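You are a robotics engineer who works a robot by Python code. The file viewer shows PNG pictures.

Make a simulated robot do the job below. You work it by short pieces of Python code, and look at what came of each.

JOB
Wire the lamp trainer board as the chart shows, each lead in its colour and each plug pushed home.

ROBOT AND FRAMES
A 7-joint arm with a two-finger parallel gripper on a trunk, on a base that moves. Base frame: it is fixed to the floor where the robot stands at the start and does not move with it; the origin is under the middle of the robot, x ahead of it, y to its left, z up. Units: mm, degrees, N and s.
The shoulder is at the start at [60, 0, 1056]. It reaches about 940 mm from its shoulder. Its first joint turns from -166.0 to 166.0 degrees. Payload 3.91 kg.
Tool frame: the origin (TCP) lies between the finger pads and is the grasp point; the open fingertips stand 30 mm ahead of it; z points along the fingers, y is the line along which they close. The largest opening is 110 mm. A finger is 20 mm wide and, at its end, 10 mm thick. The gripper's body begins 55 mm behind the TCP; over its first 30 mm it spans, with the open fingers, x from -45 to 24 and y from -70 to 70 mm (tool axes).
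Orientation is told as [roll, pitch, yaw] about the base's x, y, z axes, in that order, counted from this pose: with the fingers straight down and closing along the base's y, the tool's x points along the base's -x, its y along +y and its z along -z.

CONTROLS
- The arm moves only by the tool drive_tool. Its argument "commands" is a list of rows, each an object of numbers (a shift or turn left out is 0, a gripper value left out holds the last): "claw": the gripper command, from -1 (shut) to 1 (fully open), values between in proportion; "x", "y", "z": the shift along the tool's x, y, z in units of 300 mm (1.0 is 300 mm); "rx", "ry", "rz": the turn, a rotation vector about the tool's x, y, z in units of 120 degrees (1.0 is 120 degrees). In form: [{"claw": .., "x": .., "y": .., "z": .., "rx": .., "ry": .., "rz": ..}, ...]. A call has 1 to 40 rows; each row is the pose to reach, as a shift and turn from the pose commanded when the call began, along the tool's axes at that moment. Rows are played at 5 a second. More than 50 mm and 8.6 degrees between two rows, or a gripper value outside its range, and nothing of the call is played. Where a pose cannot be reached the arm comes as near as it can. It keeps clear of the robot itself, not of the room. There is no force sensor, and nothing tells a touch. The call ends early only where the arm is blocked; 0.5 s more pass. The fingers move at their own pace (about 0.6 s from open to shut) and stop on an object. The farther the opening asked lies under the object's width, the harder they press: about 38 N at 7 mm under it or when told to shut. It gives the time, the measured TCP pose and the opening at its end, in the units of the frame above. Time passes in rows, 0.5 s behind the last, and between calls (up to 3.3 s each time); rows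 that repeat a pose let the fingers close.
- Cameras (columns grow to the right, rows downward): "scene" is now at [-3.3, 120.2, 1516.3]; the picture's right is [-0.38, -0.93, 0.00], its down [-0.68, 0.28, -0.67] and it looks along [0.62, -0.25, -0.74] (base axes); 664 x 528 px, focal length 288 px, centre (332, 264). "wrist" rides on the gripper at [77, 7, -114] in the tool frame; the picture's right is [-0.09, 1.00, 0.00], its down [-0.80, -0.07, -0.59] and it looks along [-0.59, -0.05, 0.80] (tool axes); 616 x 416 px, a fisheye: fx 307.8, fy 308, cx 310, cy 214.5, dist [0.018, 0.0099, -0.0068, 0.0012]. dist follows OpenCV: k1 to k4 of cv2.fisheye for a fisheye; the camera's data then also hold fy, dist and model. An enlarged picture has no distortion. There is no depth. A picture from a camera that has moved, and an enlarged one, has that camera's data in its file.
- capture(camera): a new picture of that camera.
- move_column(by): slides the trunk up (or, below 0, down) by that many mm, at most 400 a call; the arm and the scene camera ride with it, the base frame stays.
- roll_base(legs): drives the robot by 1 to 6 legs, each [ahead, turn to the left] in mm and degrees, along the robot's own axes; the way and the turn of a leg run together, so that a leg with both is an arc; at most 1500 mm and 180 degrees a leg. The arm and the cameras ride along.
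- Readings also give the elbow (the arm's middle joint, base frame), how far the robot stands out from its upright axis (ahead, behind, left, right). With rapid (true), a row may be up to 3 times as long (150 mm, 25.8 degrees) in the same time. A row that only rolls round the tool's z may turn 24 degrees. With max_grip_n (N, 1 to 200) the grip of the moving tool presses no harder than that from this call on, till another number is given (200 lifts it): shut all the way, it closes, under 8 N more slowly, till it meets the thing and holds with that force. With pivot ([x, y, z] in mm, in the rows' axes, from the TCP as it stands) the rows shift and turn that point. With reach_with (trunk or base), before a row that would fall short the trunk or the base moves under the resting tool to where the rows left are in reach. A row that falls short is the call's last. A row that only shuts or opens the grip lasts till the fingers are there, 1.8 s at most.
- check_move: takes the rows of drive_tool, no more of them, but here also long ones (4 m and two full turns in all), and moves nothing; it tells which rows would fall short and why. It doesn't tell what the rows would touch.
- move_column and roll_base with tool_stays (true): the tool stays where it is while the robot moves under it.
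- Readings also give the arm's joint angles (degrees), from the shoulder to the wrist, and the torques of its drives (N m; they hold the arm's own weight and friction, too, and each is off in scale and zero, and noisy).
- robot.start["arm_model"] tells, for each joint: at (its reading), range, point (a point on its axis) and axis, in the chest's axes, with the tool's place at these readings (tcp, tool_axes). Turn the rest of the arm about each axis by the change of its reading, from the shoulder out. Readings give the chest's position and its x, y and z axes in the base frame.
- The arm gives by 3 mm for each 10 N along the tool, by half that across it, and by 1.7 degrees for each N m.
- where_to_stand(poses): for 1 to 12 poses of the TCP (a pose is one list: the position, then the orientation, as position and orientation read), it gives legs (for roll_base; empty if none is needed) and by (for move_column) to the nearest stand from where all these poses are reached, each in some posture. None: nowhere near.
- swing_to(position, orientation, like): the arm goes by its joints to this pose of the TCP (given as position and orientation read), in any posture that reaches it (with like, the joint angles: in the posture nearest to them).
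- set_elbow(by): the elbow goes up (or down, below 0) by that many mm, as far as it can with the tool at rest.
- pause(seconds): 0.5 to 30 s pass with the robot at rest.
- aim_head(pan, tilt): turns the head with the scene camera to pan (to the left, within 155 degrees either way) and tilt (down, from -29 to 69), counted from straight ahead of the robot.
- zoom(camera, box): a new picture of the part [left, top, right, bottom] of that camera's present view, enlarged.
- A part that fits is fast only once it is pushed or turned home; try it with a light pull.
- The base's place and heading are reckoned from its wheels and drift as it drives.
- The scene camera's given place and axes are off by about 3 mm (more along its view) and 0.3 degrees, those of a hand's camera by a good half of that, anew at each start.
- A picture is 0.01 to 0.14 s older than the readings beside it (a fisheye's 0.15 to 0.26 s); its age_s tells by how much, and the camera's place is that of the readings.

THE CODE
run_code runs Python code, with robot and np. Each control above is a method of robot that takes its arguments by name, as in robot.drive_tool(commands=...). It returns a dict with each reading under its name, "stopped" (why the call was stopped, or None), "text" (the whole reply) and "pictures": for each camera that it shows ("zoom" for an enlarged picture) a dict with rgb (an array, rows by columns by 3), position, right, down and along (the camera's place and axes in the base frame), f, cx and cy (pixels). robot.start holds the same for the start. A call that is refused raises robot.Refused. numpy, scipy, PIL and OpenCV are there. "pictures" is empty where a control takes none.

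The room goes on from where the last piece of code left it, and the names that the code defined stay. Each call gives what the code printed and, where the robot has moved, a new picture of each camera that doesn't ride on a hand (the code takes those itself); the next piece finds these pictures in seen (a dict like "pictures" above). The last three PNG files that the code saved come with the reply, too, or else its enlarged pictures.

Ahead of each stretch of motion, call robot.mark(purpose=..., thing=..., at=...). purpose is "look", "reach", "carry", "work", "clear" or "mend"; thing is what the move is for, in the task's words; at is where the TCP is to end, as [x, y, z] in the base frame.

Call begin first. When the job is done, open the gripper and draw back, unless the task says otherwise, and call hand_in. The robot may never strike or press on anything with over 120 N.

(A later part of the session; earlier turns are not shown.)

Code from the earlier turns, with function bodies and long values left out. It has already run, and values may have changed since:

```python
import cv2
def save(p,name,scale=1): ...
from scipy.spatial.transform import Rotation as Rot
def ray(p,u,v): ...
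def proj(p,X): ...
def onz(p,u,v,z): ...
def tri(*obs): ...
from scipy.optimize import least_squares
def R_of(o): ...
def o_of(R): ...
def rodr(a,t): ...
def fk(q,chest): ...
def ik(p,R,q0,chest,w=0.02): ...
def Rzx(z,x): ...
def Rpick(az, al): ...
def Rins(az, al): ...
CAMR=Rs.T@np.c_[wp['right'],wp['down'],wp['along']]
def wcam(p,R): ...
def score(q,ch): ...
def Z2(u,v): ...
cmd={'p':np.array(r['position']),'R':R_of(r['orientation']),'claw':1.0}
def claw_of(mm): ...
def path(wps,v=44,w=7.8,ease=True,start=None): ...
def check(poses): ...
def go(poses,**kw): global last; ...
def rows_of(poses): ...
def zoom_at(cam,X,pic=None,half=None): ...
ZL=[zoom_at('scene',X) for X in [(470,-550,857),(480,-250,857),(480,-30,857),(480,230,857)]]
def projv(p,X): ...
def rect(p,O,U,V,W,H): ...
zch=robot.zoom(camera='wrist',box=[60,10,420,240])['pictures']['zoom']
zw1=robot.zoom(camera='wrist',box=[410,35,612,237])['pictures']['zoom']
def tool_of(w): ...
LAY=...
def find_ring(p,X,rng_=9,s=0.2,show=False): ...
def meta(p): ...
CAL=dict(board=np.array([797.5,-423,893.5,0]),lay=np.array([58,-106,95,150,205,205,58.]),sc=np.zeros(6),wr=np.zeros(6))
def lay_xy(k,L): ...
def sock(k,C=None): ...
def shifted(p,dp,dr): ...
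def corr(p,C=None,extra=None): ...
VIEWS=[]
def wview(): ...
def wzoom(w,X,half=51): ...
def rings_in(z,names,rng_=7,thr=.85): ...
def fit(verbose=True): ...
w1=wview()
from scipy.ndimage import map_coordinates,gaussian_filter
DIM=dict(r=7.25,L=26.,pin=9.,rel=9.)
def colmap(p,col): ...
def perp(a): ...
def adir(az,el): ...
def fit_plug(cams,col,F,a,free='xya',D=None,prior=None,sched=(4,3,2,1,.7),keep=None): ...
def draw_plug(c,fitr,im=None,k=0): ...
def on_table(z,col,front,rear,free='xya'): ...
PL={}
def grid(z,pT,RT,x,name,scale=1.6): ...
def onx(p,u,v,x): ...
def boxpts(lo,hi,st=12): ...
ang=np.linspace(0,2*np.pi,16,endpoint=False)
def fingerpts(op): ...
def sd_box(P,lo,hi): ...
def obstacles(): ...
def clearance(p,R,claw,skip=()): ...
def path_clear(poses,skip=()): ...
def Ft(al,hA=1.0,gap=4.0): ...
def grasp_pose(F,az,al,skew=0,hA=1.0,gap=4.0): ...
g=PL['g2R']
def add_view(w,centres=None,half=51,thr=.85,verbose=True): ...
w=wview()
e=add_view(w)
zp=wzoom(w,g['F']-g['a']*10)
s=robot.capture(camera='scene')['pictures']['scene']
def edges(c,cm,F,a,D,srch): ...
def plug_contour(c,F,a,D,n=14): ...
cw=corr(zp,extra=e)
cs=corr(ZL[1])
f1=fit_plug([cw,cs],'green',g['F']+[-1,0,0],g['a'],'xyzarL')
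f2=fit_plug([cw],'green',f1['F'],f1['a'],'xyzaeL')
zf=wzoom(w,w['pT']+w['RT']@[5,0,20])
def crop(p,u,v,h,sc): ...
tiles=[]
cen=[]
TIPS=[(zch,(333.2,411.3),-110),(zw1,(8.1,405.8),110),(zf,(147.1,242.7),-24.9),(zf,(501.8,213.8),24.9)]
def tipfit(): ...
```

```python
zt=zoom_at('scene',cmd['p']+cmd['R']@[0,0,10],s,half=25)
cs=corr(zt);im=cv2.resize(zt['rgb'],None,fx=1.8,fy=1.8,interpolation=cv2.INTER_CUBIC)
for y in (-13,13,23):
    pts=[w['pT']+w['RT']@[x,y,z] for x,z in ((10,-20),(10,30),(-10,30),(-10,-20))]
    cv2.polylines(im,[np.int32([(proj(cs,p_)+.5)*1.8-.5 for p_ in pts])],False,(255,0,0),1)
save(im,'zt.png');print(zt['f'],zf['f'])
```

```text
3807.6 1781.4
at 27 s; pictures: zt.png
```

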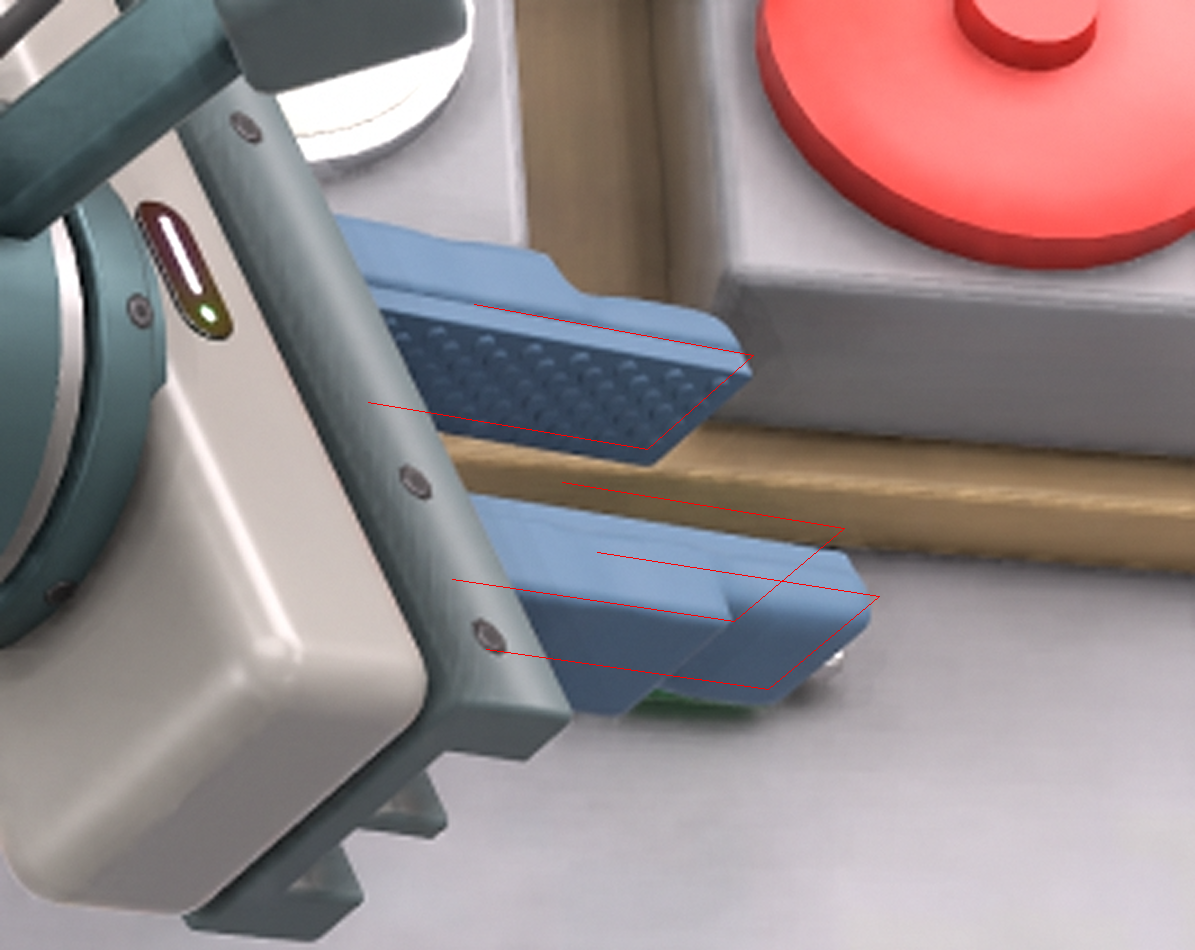

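```python
print(w['age_s'],zf['age_s'])
r=robot.pause(seconds=0.5);last=r;print(r['time_s'],r['position'],r['orientation'],r['opening'],r['joint angles'])
w_=wview();print(w_['pT'],o_of(w_['RT']),w_['age_s'])
zf2=wzoom(w_,w['pT']+w['RT']@[5,0,20]);save(np.hstack([zf['rgb'],zf2['rgb']]),'zf.png')
```

```text
0.224 0.224
27.0 [559.1, -361.7, 911.3] [-0.4, 57.2, 110.1] 24.8 [-68.8, 67.7, -49.3, 124.3, -27.9, 20.7, -46.1]
[ 560.9 -361.9  911.8] [ -0.4  57.  110. ] 0.236
at 27 s; pictures: scene, zf.png
```

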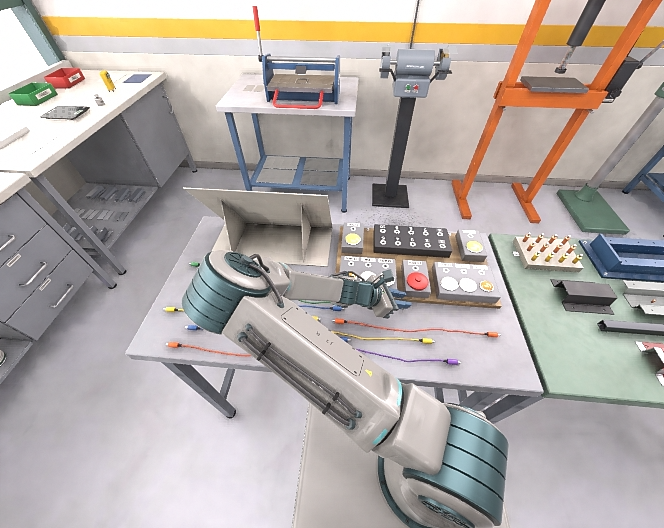

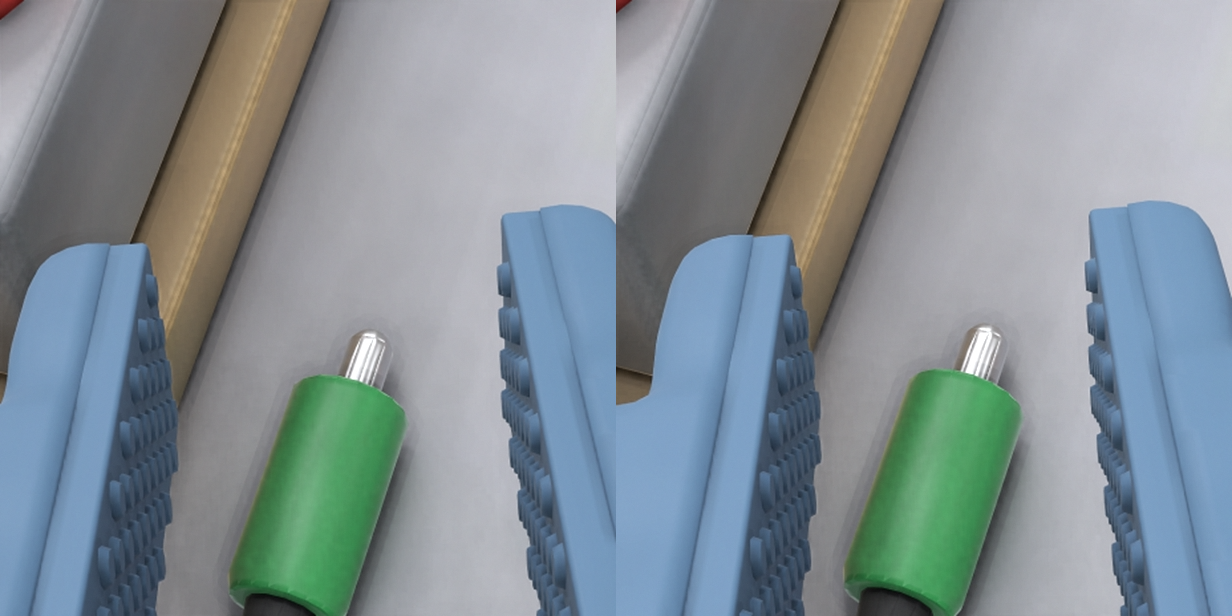

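```python
TIPS=[(zch,(333.2,411.3),-110),(zw1,(8.1,405.8),110),(zf2,(176.5,234.5),-24.8),(zf2,(472.5,209.5),24.8)]
with np.printoptions(precision=2): print(tipfit())
VIEWS.pop();w=w_;e=add_view(w)
with np.printoptions(precision=2): print(tipfit())
zp=wzoom(w,g['F']-g['a']*10);cw=corr(zp,extra=e)
f1=fit_plug([cw,corr(ZL[1])],'green',f1['F'],f1['a'],'xyzarL');print(f1['F'],f1['az'],f1['D'],f1['med'],f1['n'])
zt=zoom_at('scene',(640,-420,890),seen['scene'],half=45)
for m,k,uv in rings_in(zt,LAY,8,.7): print(k,onz(corr(zt),*uv,CAL['board'][2])-sock(k))
```

```text
(array([ 7.95,  1.65, 31.14,  0.77]), array([ 0.08, -0.02,  0.08,  0.09, -0.08, -0.07, -0.08, -0.01]))
rings ['MAINa', 'HORN', 'FOGb', '1', '6', '2', '7', '3', '8', '4', '9', '5', '10']
board [ 796.05 -423.5   897.97   -0.06]
lay [  58.01 -106.02   95.02  150.03  205.03  205.06   58.09]
sc [-2.23 -0.32  1.07  0.18 -0.09  0.16]
wr [-1.13  0.24 -1.04 -0.23 -0.09  0.01]
sd board [0.94 0.98 1.37 0.1 ] sd wr [0.96 0.99 1.19 0.08 0.06 0.09]
rms [0.34 0.1  0.25]
[[ 0.02 -0.13  0.06 -0.04  0.02  0.02]
 [ 0.05  0.14 -0.09 -0.01 -0.02 -0.02]]
(array([ 7.98,  1.94, 30.92,  0.77]), array([ 0.08, -0.  ,  0.08,  0.08, -0.08, -0.06, -0.08, -0.01]))
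[ 571.8 -396.4  854.9] -90.1256164898749 {'r': np.float64(6.789927388417597), 'L': np.float64(25.85543082686929), 'pin': 9.0, 'rel': 9.0} 0.317717715997049 87
MAINa [ 0.2 -0.2  0. ]
HORN [ 0.3 -0.2  0. ]
MAINb [ 0.3 -0.3  0. ]
at 27 s; pictures: 079_zoom.png, 080_zoom.png, 081_zoom.png
```

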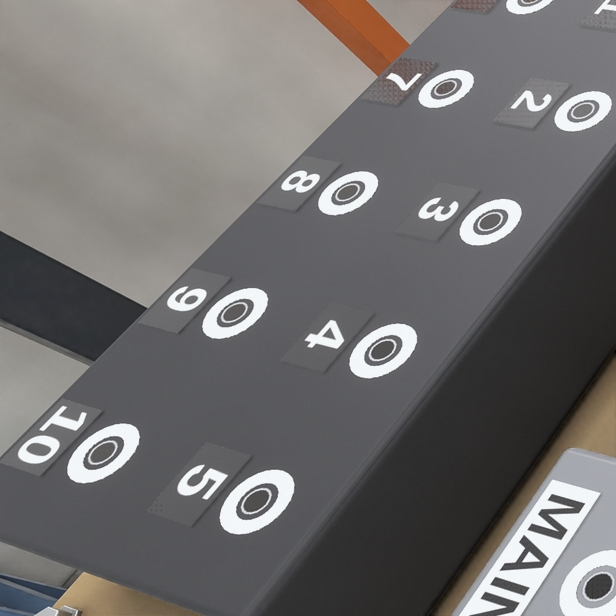

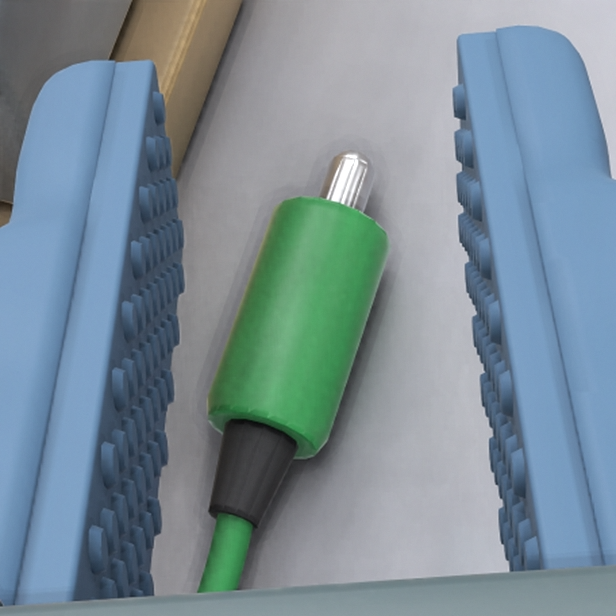

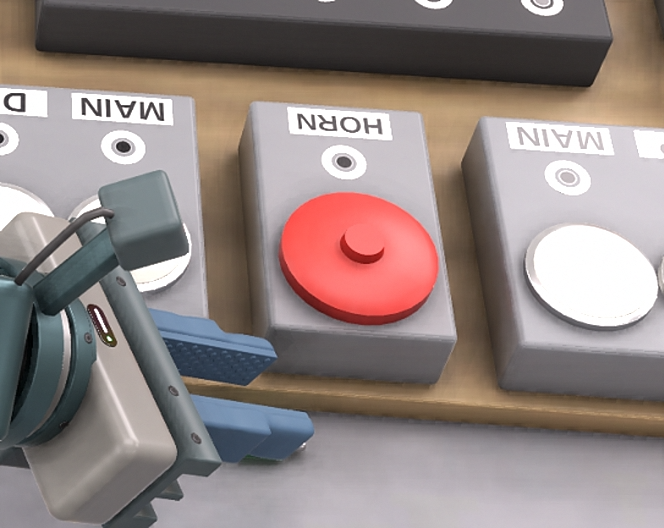

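```python
ZT=848.;DIM.update(r=6.85,L=25.9,pin=9.6)
TCPoff=np.array([-1.5,1.8,.7])
def true_pose(w,e=None):
    e=np.zeros(6) if e is None else e
    R=Rot.from_rotvec(np.radians(e[3:])).as_matrix()@w['RT'];return w['pT']+e[:3]+R@TCPoff,R
def make_fix(w,e=None):
    p,R=true_pose(w,e);dp=cmd['p']-p;dR=cmd['R']@R.T
    with np.printoptions(precision=2): print('cmd-true',dp,np.degrees(Rot.from_matrix(dR).as_rotvec()))
    return lambda P,Q:(np.array(P)+dp,dR@Q)
def Ft(al,hA=1.0,gap=4.0):
    s,c=np.sin(np.radians(al)),np.cos(np.radians(al));a=np.array([s,0,c]);n=np.array([c,0,-s])
    return (a@[10,0,30]+gap)*a+(n@[-10,0,30]+7.0-hA)*n,a
fx=make_fix(w,e)
pg,Rg=grasp_pose(f1['F'],f1['az'],33,17);yv=Rg[:,1]
op=claw_of(25)
for d,h in ((1.5,7),(4,0)): print(clearance(pg+yv*d+[0,0,h],Rg,op,('table',)))
P=path([fx(pg+yv*1.5+[0,0,18],Rg),fx(pg+yv*1.5+[0,0,7],Rg),fx(pg+yv*4,Rg)],v=9)
P.append((P[-1][0],P[-1][1],-1.0))
print([np.round(p,1).tolist() for p,_,_ in P])
r=go(P)
w=wview();zp=wzoom(w,w['pT']+w['RT']@[0,1,28]);save(zp,'zp.png',1.5)
```

```text
cmd-true [0.71 0.6  0.63] [-0.06  0.23 -0.14]
{'fing': (-0.3, 'board'), 'body': (2.5, 'hlR'), 'cam': (111.5, 'lensR')}
{'fing': (0.5, 'board'), 'body': (2.9, 'hlR'), 'cam': (107.0, 'lensR')}
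[[561.9, -361.9, 906.7], [564.7, -362.2, 899.6], [565.8, -362.4, 892.1], [565.8, -362.4, 884.4], [564.7, -362.7, 877.0], [563.4, -363.1, 874.3], [563.4, -363.1, 874.3]]
t 28.8 n 7 pos [ 560.  -363.1  887.4] err [-3.4  0.  13.1] [-1.  -1.  -0.3] open 0.0 q [-66.5, 71.2, -46.7, 120.0, -23.5, 24.5, -45.8]
at 29 s; pictures: scene, zp.png
```

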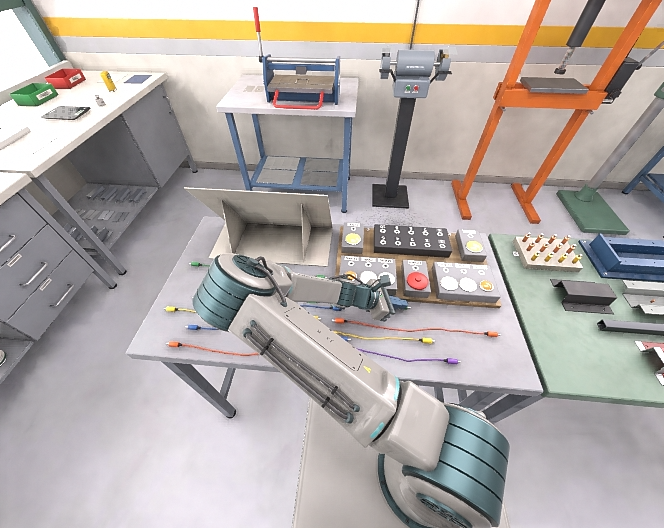

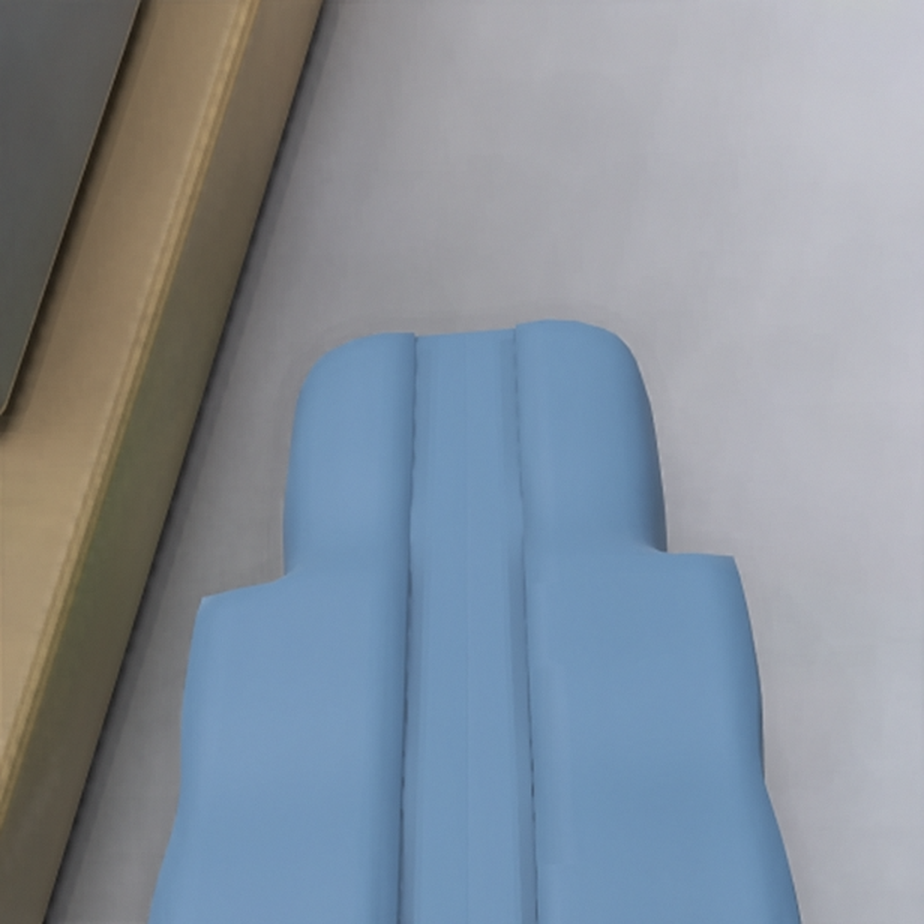

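```python
print(last['text'])
s=seen['scene'];pT,RT=true_pose(w)
zt=zoom_at('scene',pT+RT@[0,-20,-35],s,half=35)
cs=corr(zt);im=cv2.resize(zt['rgb'],None,fx=1.8,fy=1.8,interpolation=cv2.INTER_CUBIC)
def poly(im,c,pts,col,sc,closed=False): cv2.polylines(im,[np.int32([(proj(c,p_)+.5)*sc-.5 for p_ in pts])],closed,col,1)
poly(im,cs,[pT+RT@k for k in np.array([(24,-54,-55),(24,54,-55),(-24,54,-55),(-24,-54,-55.)])],(255,0,0),1.8,True)
poly(im,cs,[np.array(k,float) for k in [(602,-183,898),(602,-363,898),(720,-363,898)]],(255,255,0),1.8)
save(im,'zt.png');save(w,'w.png',2)
print(clearance(pT,RT,-1),[pT+RT@k for k in np.array([(-24,-54,-55.),(-24,-54,-75),(24,-54,-55)])])
```

```text
time_s: 28.8
position: [560.0, -363.1, 887.4]
orientation: [-0.9, 58.2, 105.7]
opening: 0.0
joint angles: [-66.5, 71.2, -46.7, 120.0, -23.5, 24.5, -45.8]
joint torques: [-0.83, -11.63, 5.99, -3.09, 1.45, -4.73, 0.21]
elbow: [325.0, -42.5, 1249.3]
joints allow a turn about the tool's z of: [280.0, -160.0]
trunk travel left (down, up): [-596.0, 14.0]
robot x, y, heading: [90.9, -368.1, -0.1]
stands out: [514.0, 255.0, 411.0, 258.0]
chest position: [87.9, -371.8, 1150.5]
chest axes: [[1.0, -0.0006, 0.0021], [0.0006, 1.0, -0.0003], [-0.0021, 0.0003, 1.0]]
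head pan, tilt: [5.1, 50.1]
{'fing': (14.3, 'table'), 'body': (7.3, 'hlR'), 'cam': (118.8, 'lensR')} [array([ 594.7, -290.3,  895.6]), array([ 589.8, -274.1,  906.1]), array([ 601.6, -314.6,  936.4])]
at 29 s; pictures: zt.png, w.png
```

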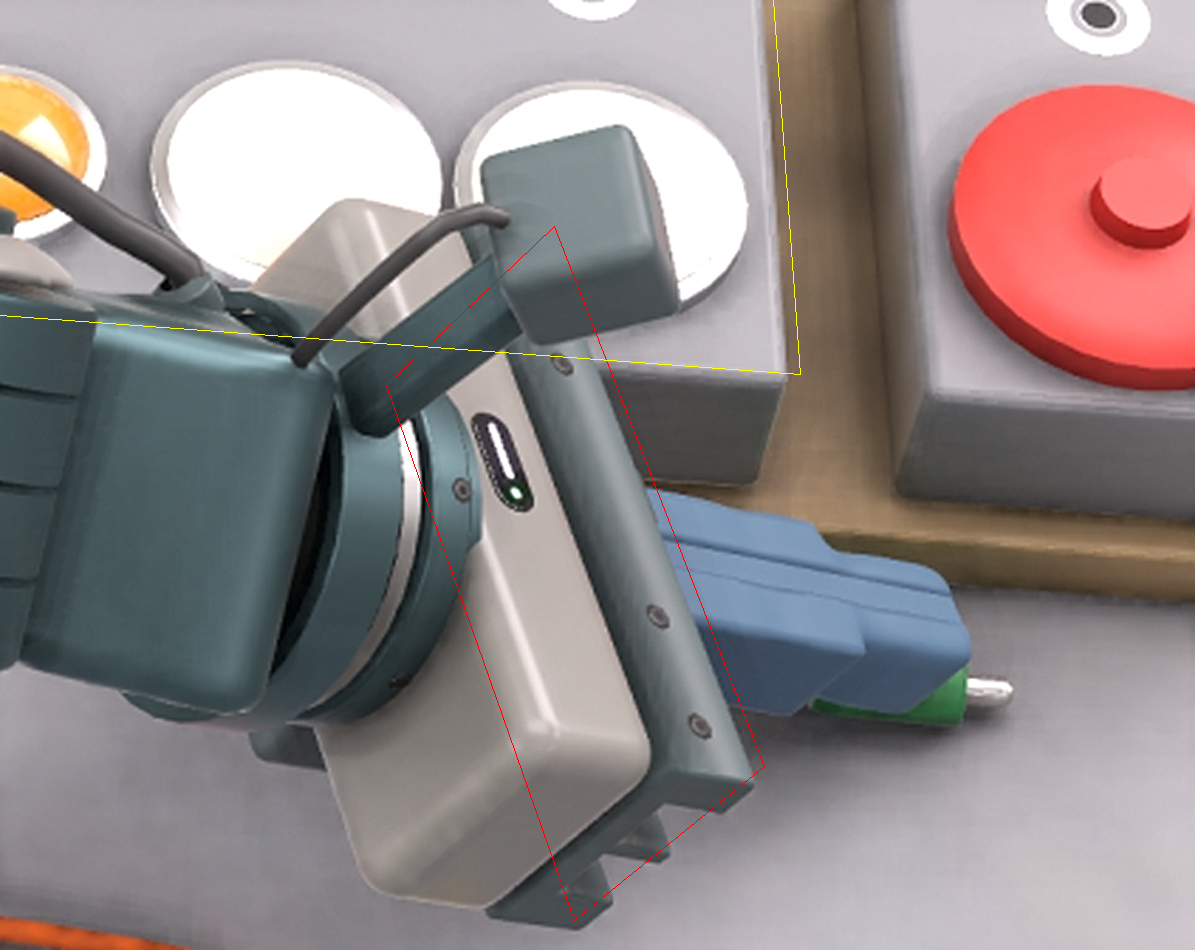

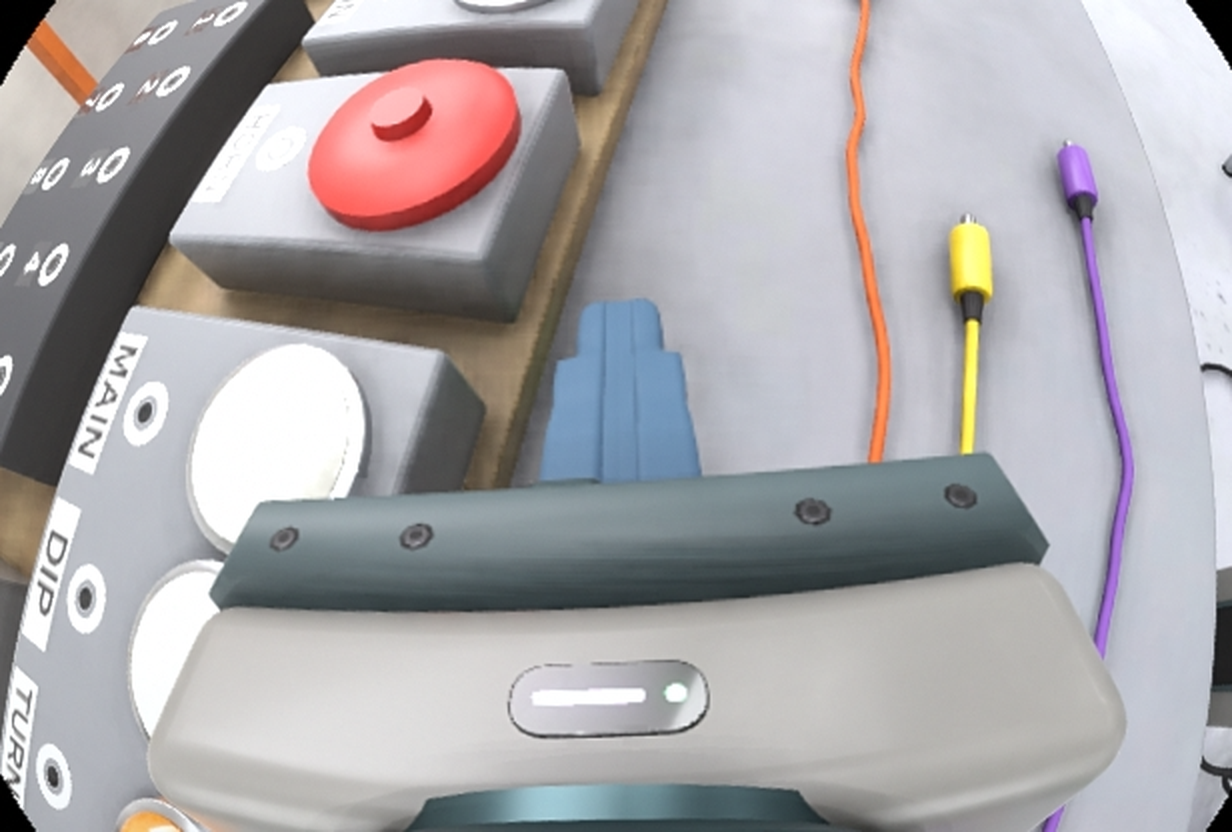

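```python
robot.mark(purpose='mend',thing='green lead, first plug',at=[float(x) for x in pg])
op=claw_of(24)
p0=cmd['p'].copy();R_=cmd['R'].copy()
r=go([(p0+[0,0,13],R_,-1.0),(p0+[0,0,22],R_,op),(p0+[0,0,24],R_,op),(p0+[0,0,24],R_,op)])
w=wview();e=add_view(w,verbose=False)
zp=wzoom(w,f1['F']-f1['a']*10);cw=corr(zp,extra=e)
f3=fit_plug([cw],'green',f1['F'],f1['a'],'xya');print(f3['F'],f3['az'],f3['med'],f3['n'])
save(draw_plug(cw,f3),'fit.png',1.5)
fx=make_fix(w,e)
```

```text
t 29.8 n 4 pos [ 562.5 -363.1  898.3] err [-0.9  0.   0. ] [-0.1  0.1 -0. ] open 23.8 q [-66.2, 68.3, -47.1, 121.0, -24.6, 24.7, -47.5]
rings ['MAINa', '1', '2', '3', 'HORN', '4']
[ 571.4 -396.8  854.9] -91.2545697728922 0.5017733755689952 33
cmd-true [ 1.39 -1.19  1.76] [ 0.04  0.04 -0.07]
at 30 s; pictures: scene, fit.png
```

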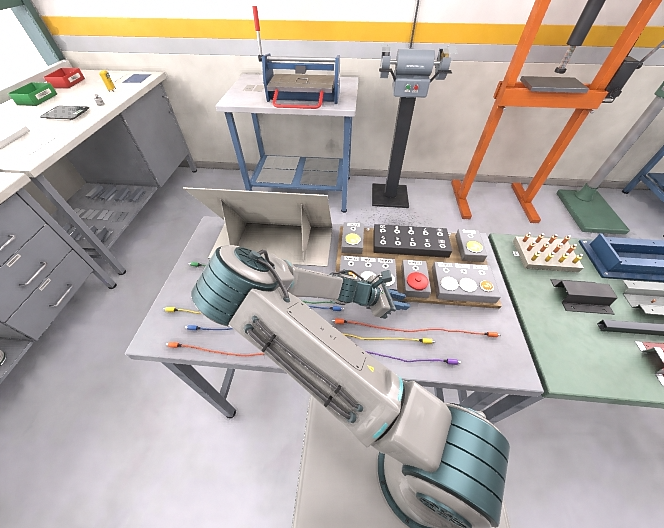

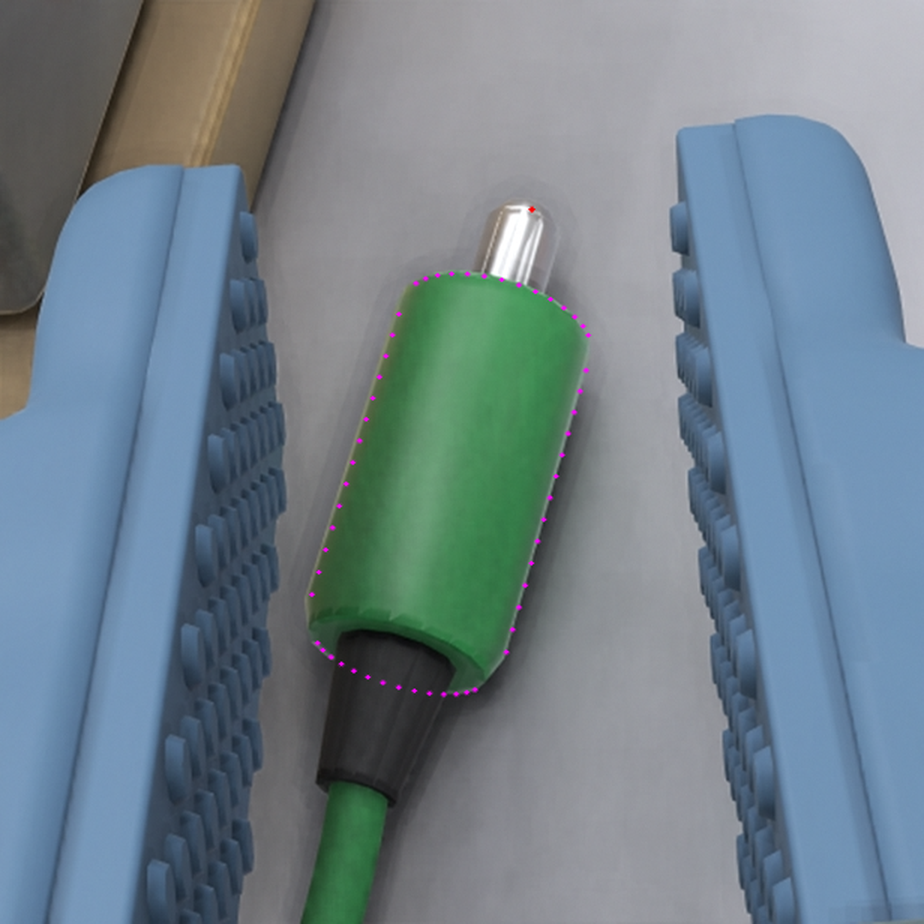

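```python
pg,Rg=grasp_pose(f3['F']+[.2,0,0],-90.7,33,16);yv=Rg[:,1]
for d,h in ((3.5,14),(3.8,10),(4.2,7),(6.5,0)): print(h,clearance(pg+yv*d+[0,0,h],Rg,op,('table',)))
P=[(*fx(pg+yv*d+[0,0,h],Rg),op) for d,h in ((3.5,15),(3.8,10),(4.5,6),(6,2),(6.5,0))]
r=go(P)
if abs(r['position'][2]-P[-1][0][2])<3:
    r=go([(cmd['p'],cmd['R'],-1.0)])
    w=wview();zp=wzoom(w,w['pT']+w['RT']@[0,1,28]);save(zp,'zp.png',1.5)
```

```text
14 {'fing': (3.4, 'board'), 'body': (1.6, 'hlR'), 'cam': (116.5, 'lensR')}
10 {'fing': (2.0, 'board'), 'body': (1.9, 'hlR'), 'cam': (113.2, 'lensR')}
7 {'fing': (1.6, 'board'), 'body': (1.9, 'hlR'), 'cam': (110.9, 'lensR')}
0 {'fing': (2.8, 'board'), 'body': (2.8, 'hlR'), 'cam': (106.3, 'lensR')}
t 31.2 n 5 pos [ 564.8 -362.2  884.2] err [2.6 3.5 8.8] [ 3.2 -2.1 -0.9] open 23.8 q [-64.2, 68.8, -45.8, 120.1, -22.6, 23.0, -45.3]
at 31 s; pictures: scene
```

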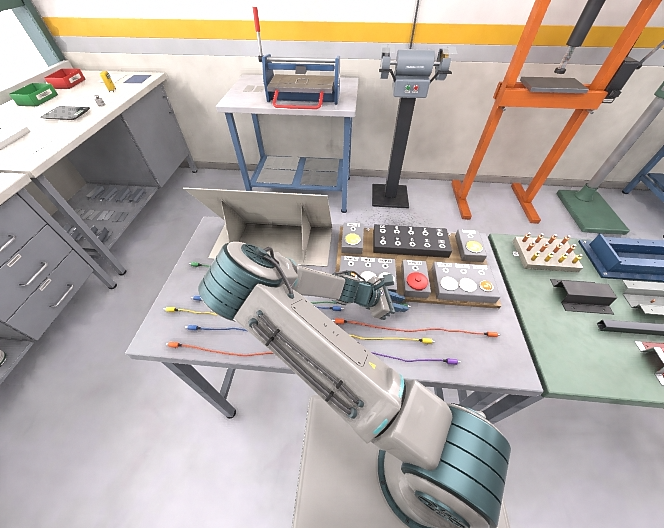

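```python
print(last['text'])
w=wview();s=seen['scene'];pT,RT=true_pose(w)
zt=zoom_at('scene',pT+RT@[0,-20,-35],s,half=35)
cs=corr(zt);im=cv2.resize(zt['rgb'],None,fx=1.8,fy=1.8,interpolation=cv2.INTER_CUBIC)
poly(im,cs,[pT+RT@k for k in np.array([(24,-54,-55),(24,54,-55),(-24,54,-55),(-24,-54,-55.)])],(255,0,0),1.8,True)
poly(im,cs,[np.array(k,float) for k in [(602,-183,898),(602,-363,898),(720,-363,898)]],(255,255,0),1.8)
save(im,'zt.png')
zp=wzoom(w,w['pT']+w['RT']@[0,1,28]);save(zp,'zp.png',1.5)
print(clearance(pT,RT,op),[pT+RT@k for k in np.array([(-24,-54,-55.),(-24,-54,-75),(-30,-54,-75),(24,-54,-55)])])
```

```text
time_s: 31.2
position: [564.8, -362.2, 884.2]
orientation: [-4.9, 54.3, 100.3]
opening: 23.8
joint angles: [-64.2, 68.8, -45.8, 120.1, -22.6, 23.0, -45.3]
joint torques: [-1.21, -10.04, 4.4, 2.31, -0.15, -0.36, -1.06]
elbow: [334.6, -55.7, 1263.2]
joints allow a turn about the tool's z of: [280.0, -160.0]
trunk travel left (down, up): [-596.0, 14.0]
robot x, y, heading: [91.0, -368.1, -0.2]
stands out: [518.0, 255.0, 400.0, 258.0]
chest position: [88.6, -370.7, 1151.2]
chest axes: [[1.0, -0.0011, 0.001], [0.0011, 1.0, 0.0002], [-0.001, -0.0002, 1.0]]
head pan, tilt: [5.1, 50.1]
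{'fing': (1.0, 'board'), 'body': (0.9, 'hlR'), 'cam': (117.5, 'lensR')} [array([ 600.9, -293. ,  898.8]), array([ 596.4, -277.4,  910.4]), array([ 595.7, -274. ,  905.5]), array([ 606. , -320.6,  937.7])]
at 31 s; pictures: zt.png, zp.png
```

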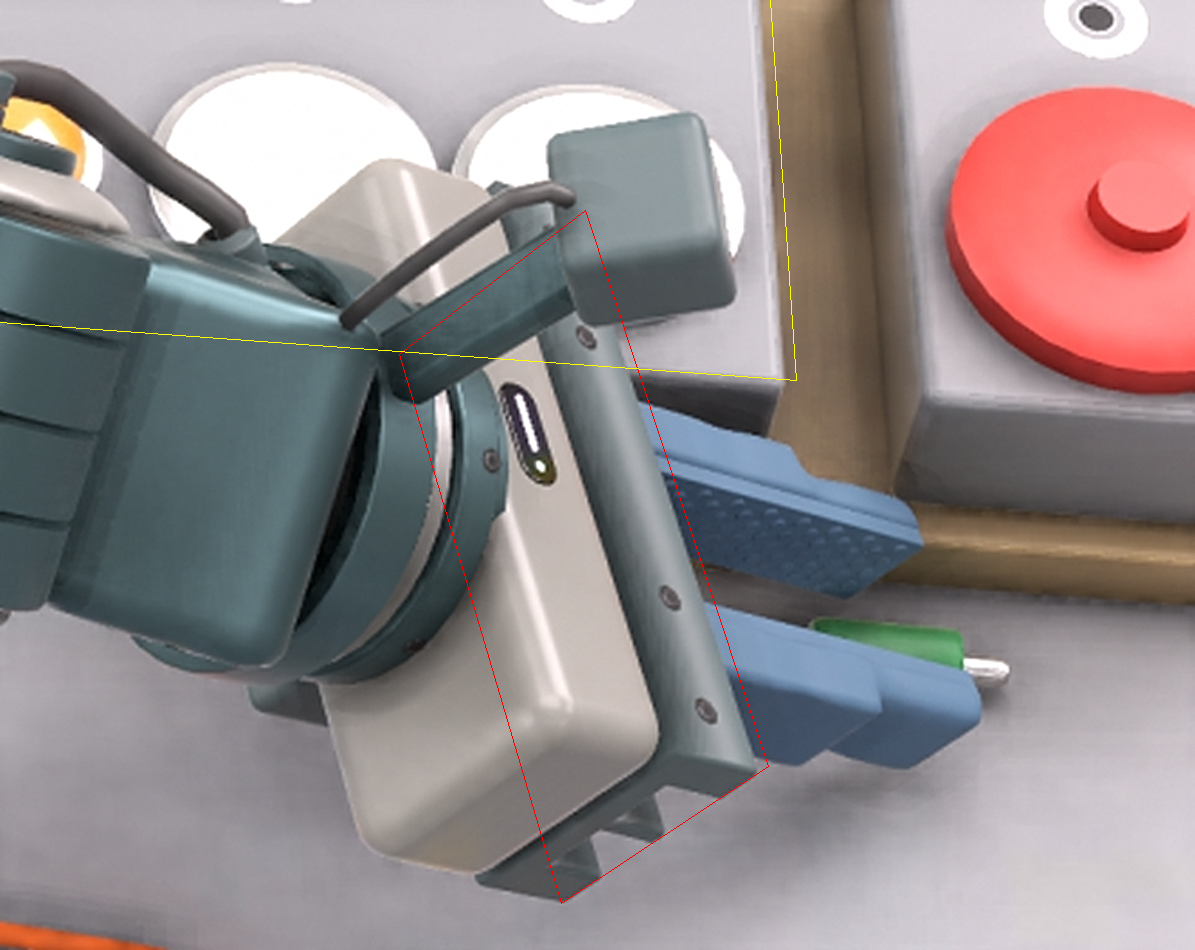

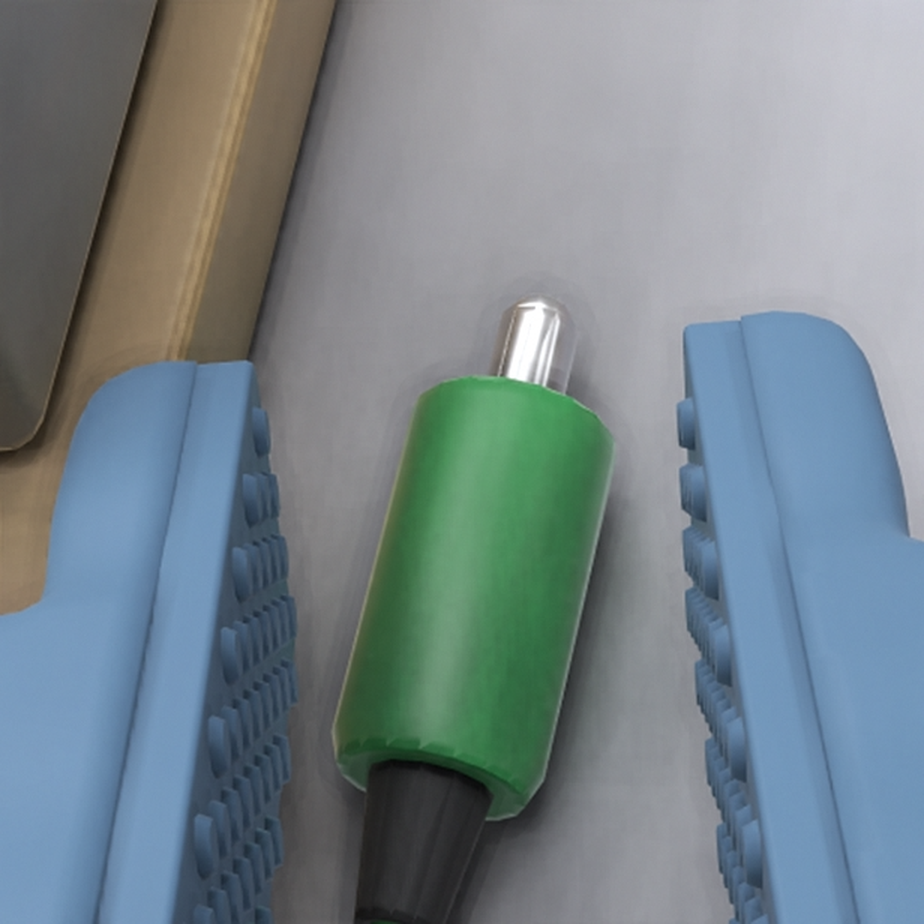

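```python
BODY=np.vstack([boxpts((-25,-58,-75),(25,58,-54)),boxpts((-29,-58,-112),(31,58,-75)),boxpts((-45,-18,-88),(-24,18,-53))]+[np.c_[46*np.cos(ang),46*np.sin(ang),np.full(16,z)] for z in (-115,-140,-170,-205,-235)])
print('now',clearance(pT,RT,op))
f4=fit_plug([corr(zp)],'green',f3['F'],f3['a'],'xya');print(f4['F'],f4['az'])
Fp=f3['F']+[.2,0,0];P=[]
for al,sk,d,h in ((36,13,3,11),(39,19,3.5,8),(37,22,6,6),(34,22,10,3.5),(33,22,12,1.2),(33,22,12,0)):
    p_,R_=grasp_pose(Fp,-90.7,al,sk);p_=p_+np.array([-d,0,h]);print(al,sk,d,h,clearance(p_,R_,op,('table',)),p_+R_@[-10,-12,30])
    P.append((*fx(p_,R_),op))
```

```text
now {'fing': (1.0, 'board'), 'body': (-1.2, 'hlR'), 'cam': (117.5, 'lensR')}
[ 571.  -395.8  854.9] -91.28740758854687
36 13 3 11 {'fing': (1.3, 'board'), 'body': (-1.6, 'hlR'), 'cam': (114.6, 'lensR')} [ 580.7 -378.5  859.9]
39 19 3.5 8 {'fing': (1.8, 'board'), 'body': (1.9, 'hlR'), 'cam': (118.4, 'lensR')} [ 579.7 -376.4  856.9]
37 22 6 6 {'fing': (4.2, 'board'), 'body': (7.7, 'hlR'), 'cam': (118.8, 'lensR')} [ 577.2 -376.4  854.9]
34 22 10 3.5 {'fing': (7.0, 'board'), 'body': (10.8, 'hlR'), 'cam': (117.3, 'lensR')} [ 573.5 -377.2  852.4]
33 22 12 1.2 {'fing': (8.3, 'board'), 'body': (12.0, 'hlR'), 'cam': (116.1, 'hlR')} [ 571.6 -377.4  850.1]
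33 22 12 0 {'fing': (8.0, 'board'), 'body': (11.9, 'hlR'), 'cam': (115.1, 'hlR')} [ 571.6 -377.4  848.9]
at 31 s; pictures: none, as the robot has not moved
```

```python
P=[]
for al,sk,d,h in ((38,13,2.5,12),(40,19,3,8.5),(38,22,5,5.5),(35,22,7.5,2.5),(33,22,9,0)):
    p_,R_=grasp_pose(Fp,-90.7,al,sk);p_=p_+np.array([-d,0,h]);print(al,sk,d,h,clearance(p_,R_,op,('table',)))
    P.append((*fx(p_,R_),op))
r=go(P)
if abs(r['position'][2]-P[-1][0][2])<3:
    r=go([(cmd['p'],cmd['R'],-1.0)])
w=wview();zp=wzoom(w,w['pT']+w['RT']@[0,1,28]);save(zp,'zp.png',1.5)
```

```text
38 13 2.5 12 {'fing': (1.3, 'board'), 'body': (2.1, 'hlR'), 'cam': (117.2, 'lensR')}
40 19 3 8.5 {'fing': (1.7, 'board'), 'body': (1.7, 'hlR'), 'cam': (119.3, 'lensR')}
38 22 5 5.5 {'fing': (3.1, 'board'), 'body': (6.9, 'hlR'), 'cam': (118.4, 'lensR')}
35 22 7.5 2.5 {'fing': (4.5, 'board'), 'body': (8.6, 'hlR'), 'cam': (115.6, 'lensR')}
33 22 9 0 {'fing': (5.1, 'board'), 'body': (8.9, 'hlR'), 'cam': (113.3, 'lensR')}
t 32.7 n 5 pos [ 556.8 -362.8  874.6] err [-0.9  1.8 -0.8] [0.  0.1 0.3] open 23.8 q [-68.7, 73.1, -47.6, 123.1, -25.5, 17.3, -45.0]
t 33.2 n 1 pos [ 556.8 -362.6  874.6] err [-0.9  2.  -0.8] [0.  0.1 0.3] open 12.1 q [-68.7, 73.1, -47.6, 123.0, -25.5, 17.4, -45.0]
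at 33 s; pictures: scene, zp.png
```

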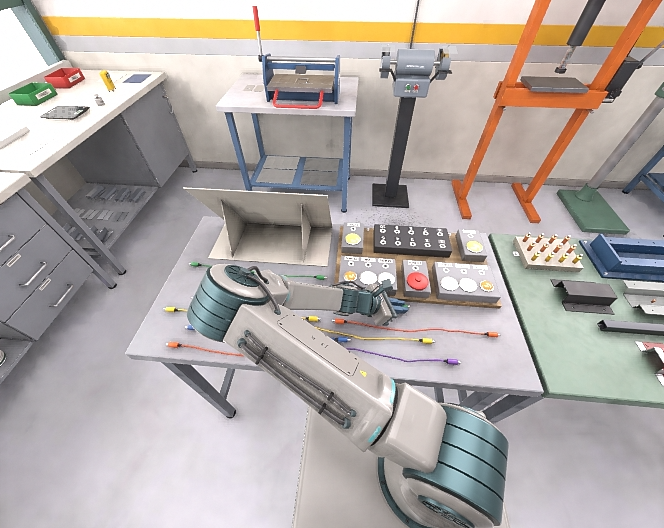

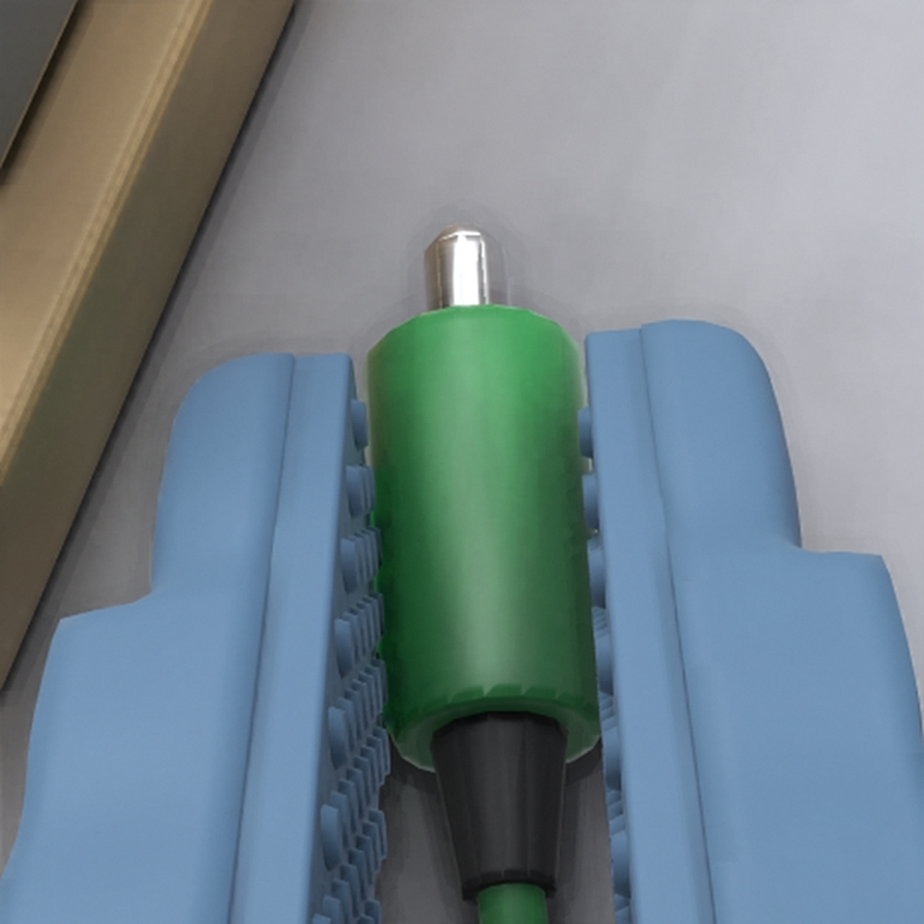

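```python
def draw_full(c,F,a,im=None,sc=1.5,col=(255,0,255)):
    im=cv2.resize(c['rgb'],None,fx=sc,fy=sc,interpolation=cv2.INTER_CUBIC) if im is None else im
    v=c['position']-F;e1=v-a*(v@a);e1/=np.linalg.norm(e1);e2=np.cross(a,e1)
    def dot(X):
        uv=(proj(c,X)+.5)*sc-.5;cv2.circle(im,(int(round(uv[0]*16)),int(round(uv[1]*16))),14,col,-1,cv2.LINE_AA,4)
    for t in np.linspace(-np.pi/2,np.pi/2,13):
        n=np.cos(t)*e1+np.sin(t)*e2
        dot(F+n*DIM['r']);dot(F-a*(DIM['L']-1)+n*DIM['r']);dot(F-a*(DIM['L']+DIM['rel'])+n*2.9)
    vv=v/np.linalg.norm(v);up=a-vv*(a@vv);up/=np.linalg.norm(up);C=F+a*(DIM['pin']-2.5)
    for t in np.linspace(-np.pi/2,np.pi/2,9): dot(C+2.5*(np.cos(t)*up+np.sin(t)*e2))
    for s_ in (1,-1): dot(F+a*4+s_*2.5*e2)
    return im
def front_fit(c,col,F,a,lat):
    """place of the front rim along the axis and sideways"""
    cm=gaussian_filter(colmap(c,col),.8)
    for srch in (4,2,1,.7):
        t,n,ok,px=edges(c,cm,F,a,DIM,srch);_,_,T=plug_contour(c,F,a,DIM);ok=ok&(T==1)
        def f(x):
            P,_,_=plug_contour(c,F+a*x[0]+lat*x[1],a,DIM);return np.r_[(((np.array(projv(c,P)).T-t)*n).sum(1))[ok],x[1]*.5]
        s_=least_squares(f,[0,0],loss='cauchy',f_scale=max(.7,srch));F=F+a*s_.x[0]+lat*s_.x[1]
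    return F,float(np.median(np.abs(s_.fun)))
def in_hand(w,e,col,zp,al=33):
    pT,RT=true_pose(w,e);c=corr(zp,extra=e)
    a=np.cross(RT[:,1],[0,0,1.]);a/=np.linalg.norm(a);a*=np.sign(a@RT[:,2])
    F=pT+RT@Ft(al)[0];F[2]=ZT+7.0-.1
    F,med=front_fit(c,col,F,a,RT[:,1])
    H=dict(F=RT.T@(F-pT),a=RT.T@a,col=col,ref=zp)
    n=np.array([H['a'][2],0,-H['a'][0]])
    with np.printoptions(precision=2): print('in hand',H['F'],'al',round(np.degrees(np.arctan2(H['a'][0],H['a'][2])),2),'gap',round(H['a']@(H['F']-[10,0,30]),2),'axis over A',round(n@(H['F']-[-10,0,30]),2),'med',round(med,2))
    return H,c,F,a
e=add_view(w,verbose=False);print(e)
H,c,F,a=in_hand(w,e,'green',zp)
save(draw_full(c,F,a),'fit.png')
```

```text
rings ['MAINa', 'HORN', '2', 'FOGb', '1', '6', '7', '3', '8', '4', '9']
[-0.2  0.1  0.3  0.   0.1  0. ]
in hand [ 2.27 -0.02 41.61] al 33.3 gap 5.46 axis over A 3.89 med 0.28
at 33 s; pictures: fit.png
```

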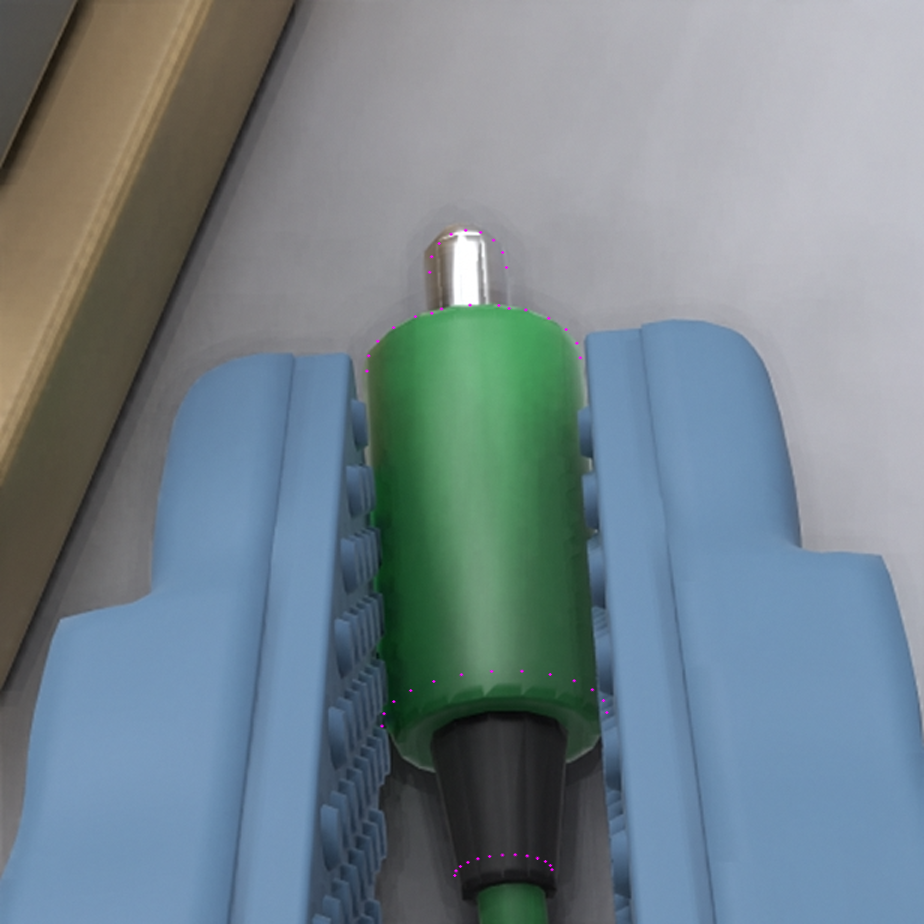

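```python
cA=corr(zf2,extra=VIEWS[2]['e'])
FA,_=front_fit(cA,'green',f1['F'],f1['a'],np.array([1.,0,0]));print(FA,f1['F'])
save(np.hstack([draw_full(cw,f3['F'],f3['a'],sc=1.2),draw_full(c,F,a,sc=1.2)]),'fit.png')
s=seen['scene'];zt=zoom_at('scene',F,s,half=22);print([(k,onz(corr(z_),*uv,CAL['board'][2])-sock(k)) for z_ in [zoom_at('scene',(640,-420,890),s,half=45)] for m,k,uv in rings_in(z_,LAY,8,.7)])
save(draw_full(corr(zt),F,a,sc=1.5),'zt.png')
```

```text
[ 571.8 -396.6  854.9] [ 571.8 -396.4  854.9]
[('MAINa', array([ 0.1, -0.1,  0. ])), ('HORN', array([ 0.2, -0.2,  0. ])), ('MAINb', array([ 0.2, -0.2, -0. ]))]
at 33 s; pictures: fit.png, zt.png
```

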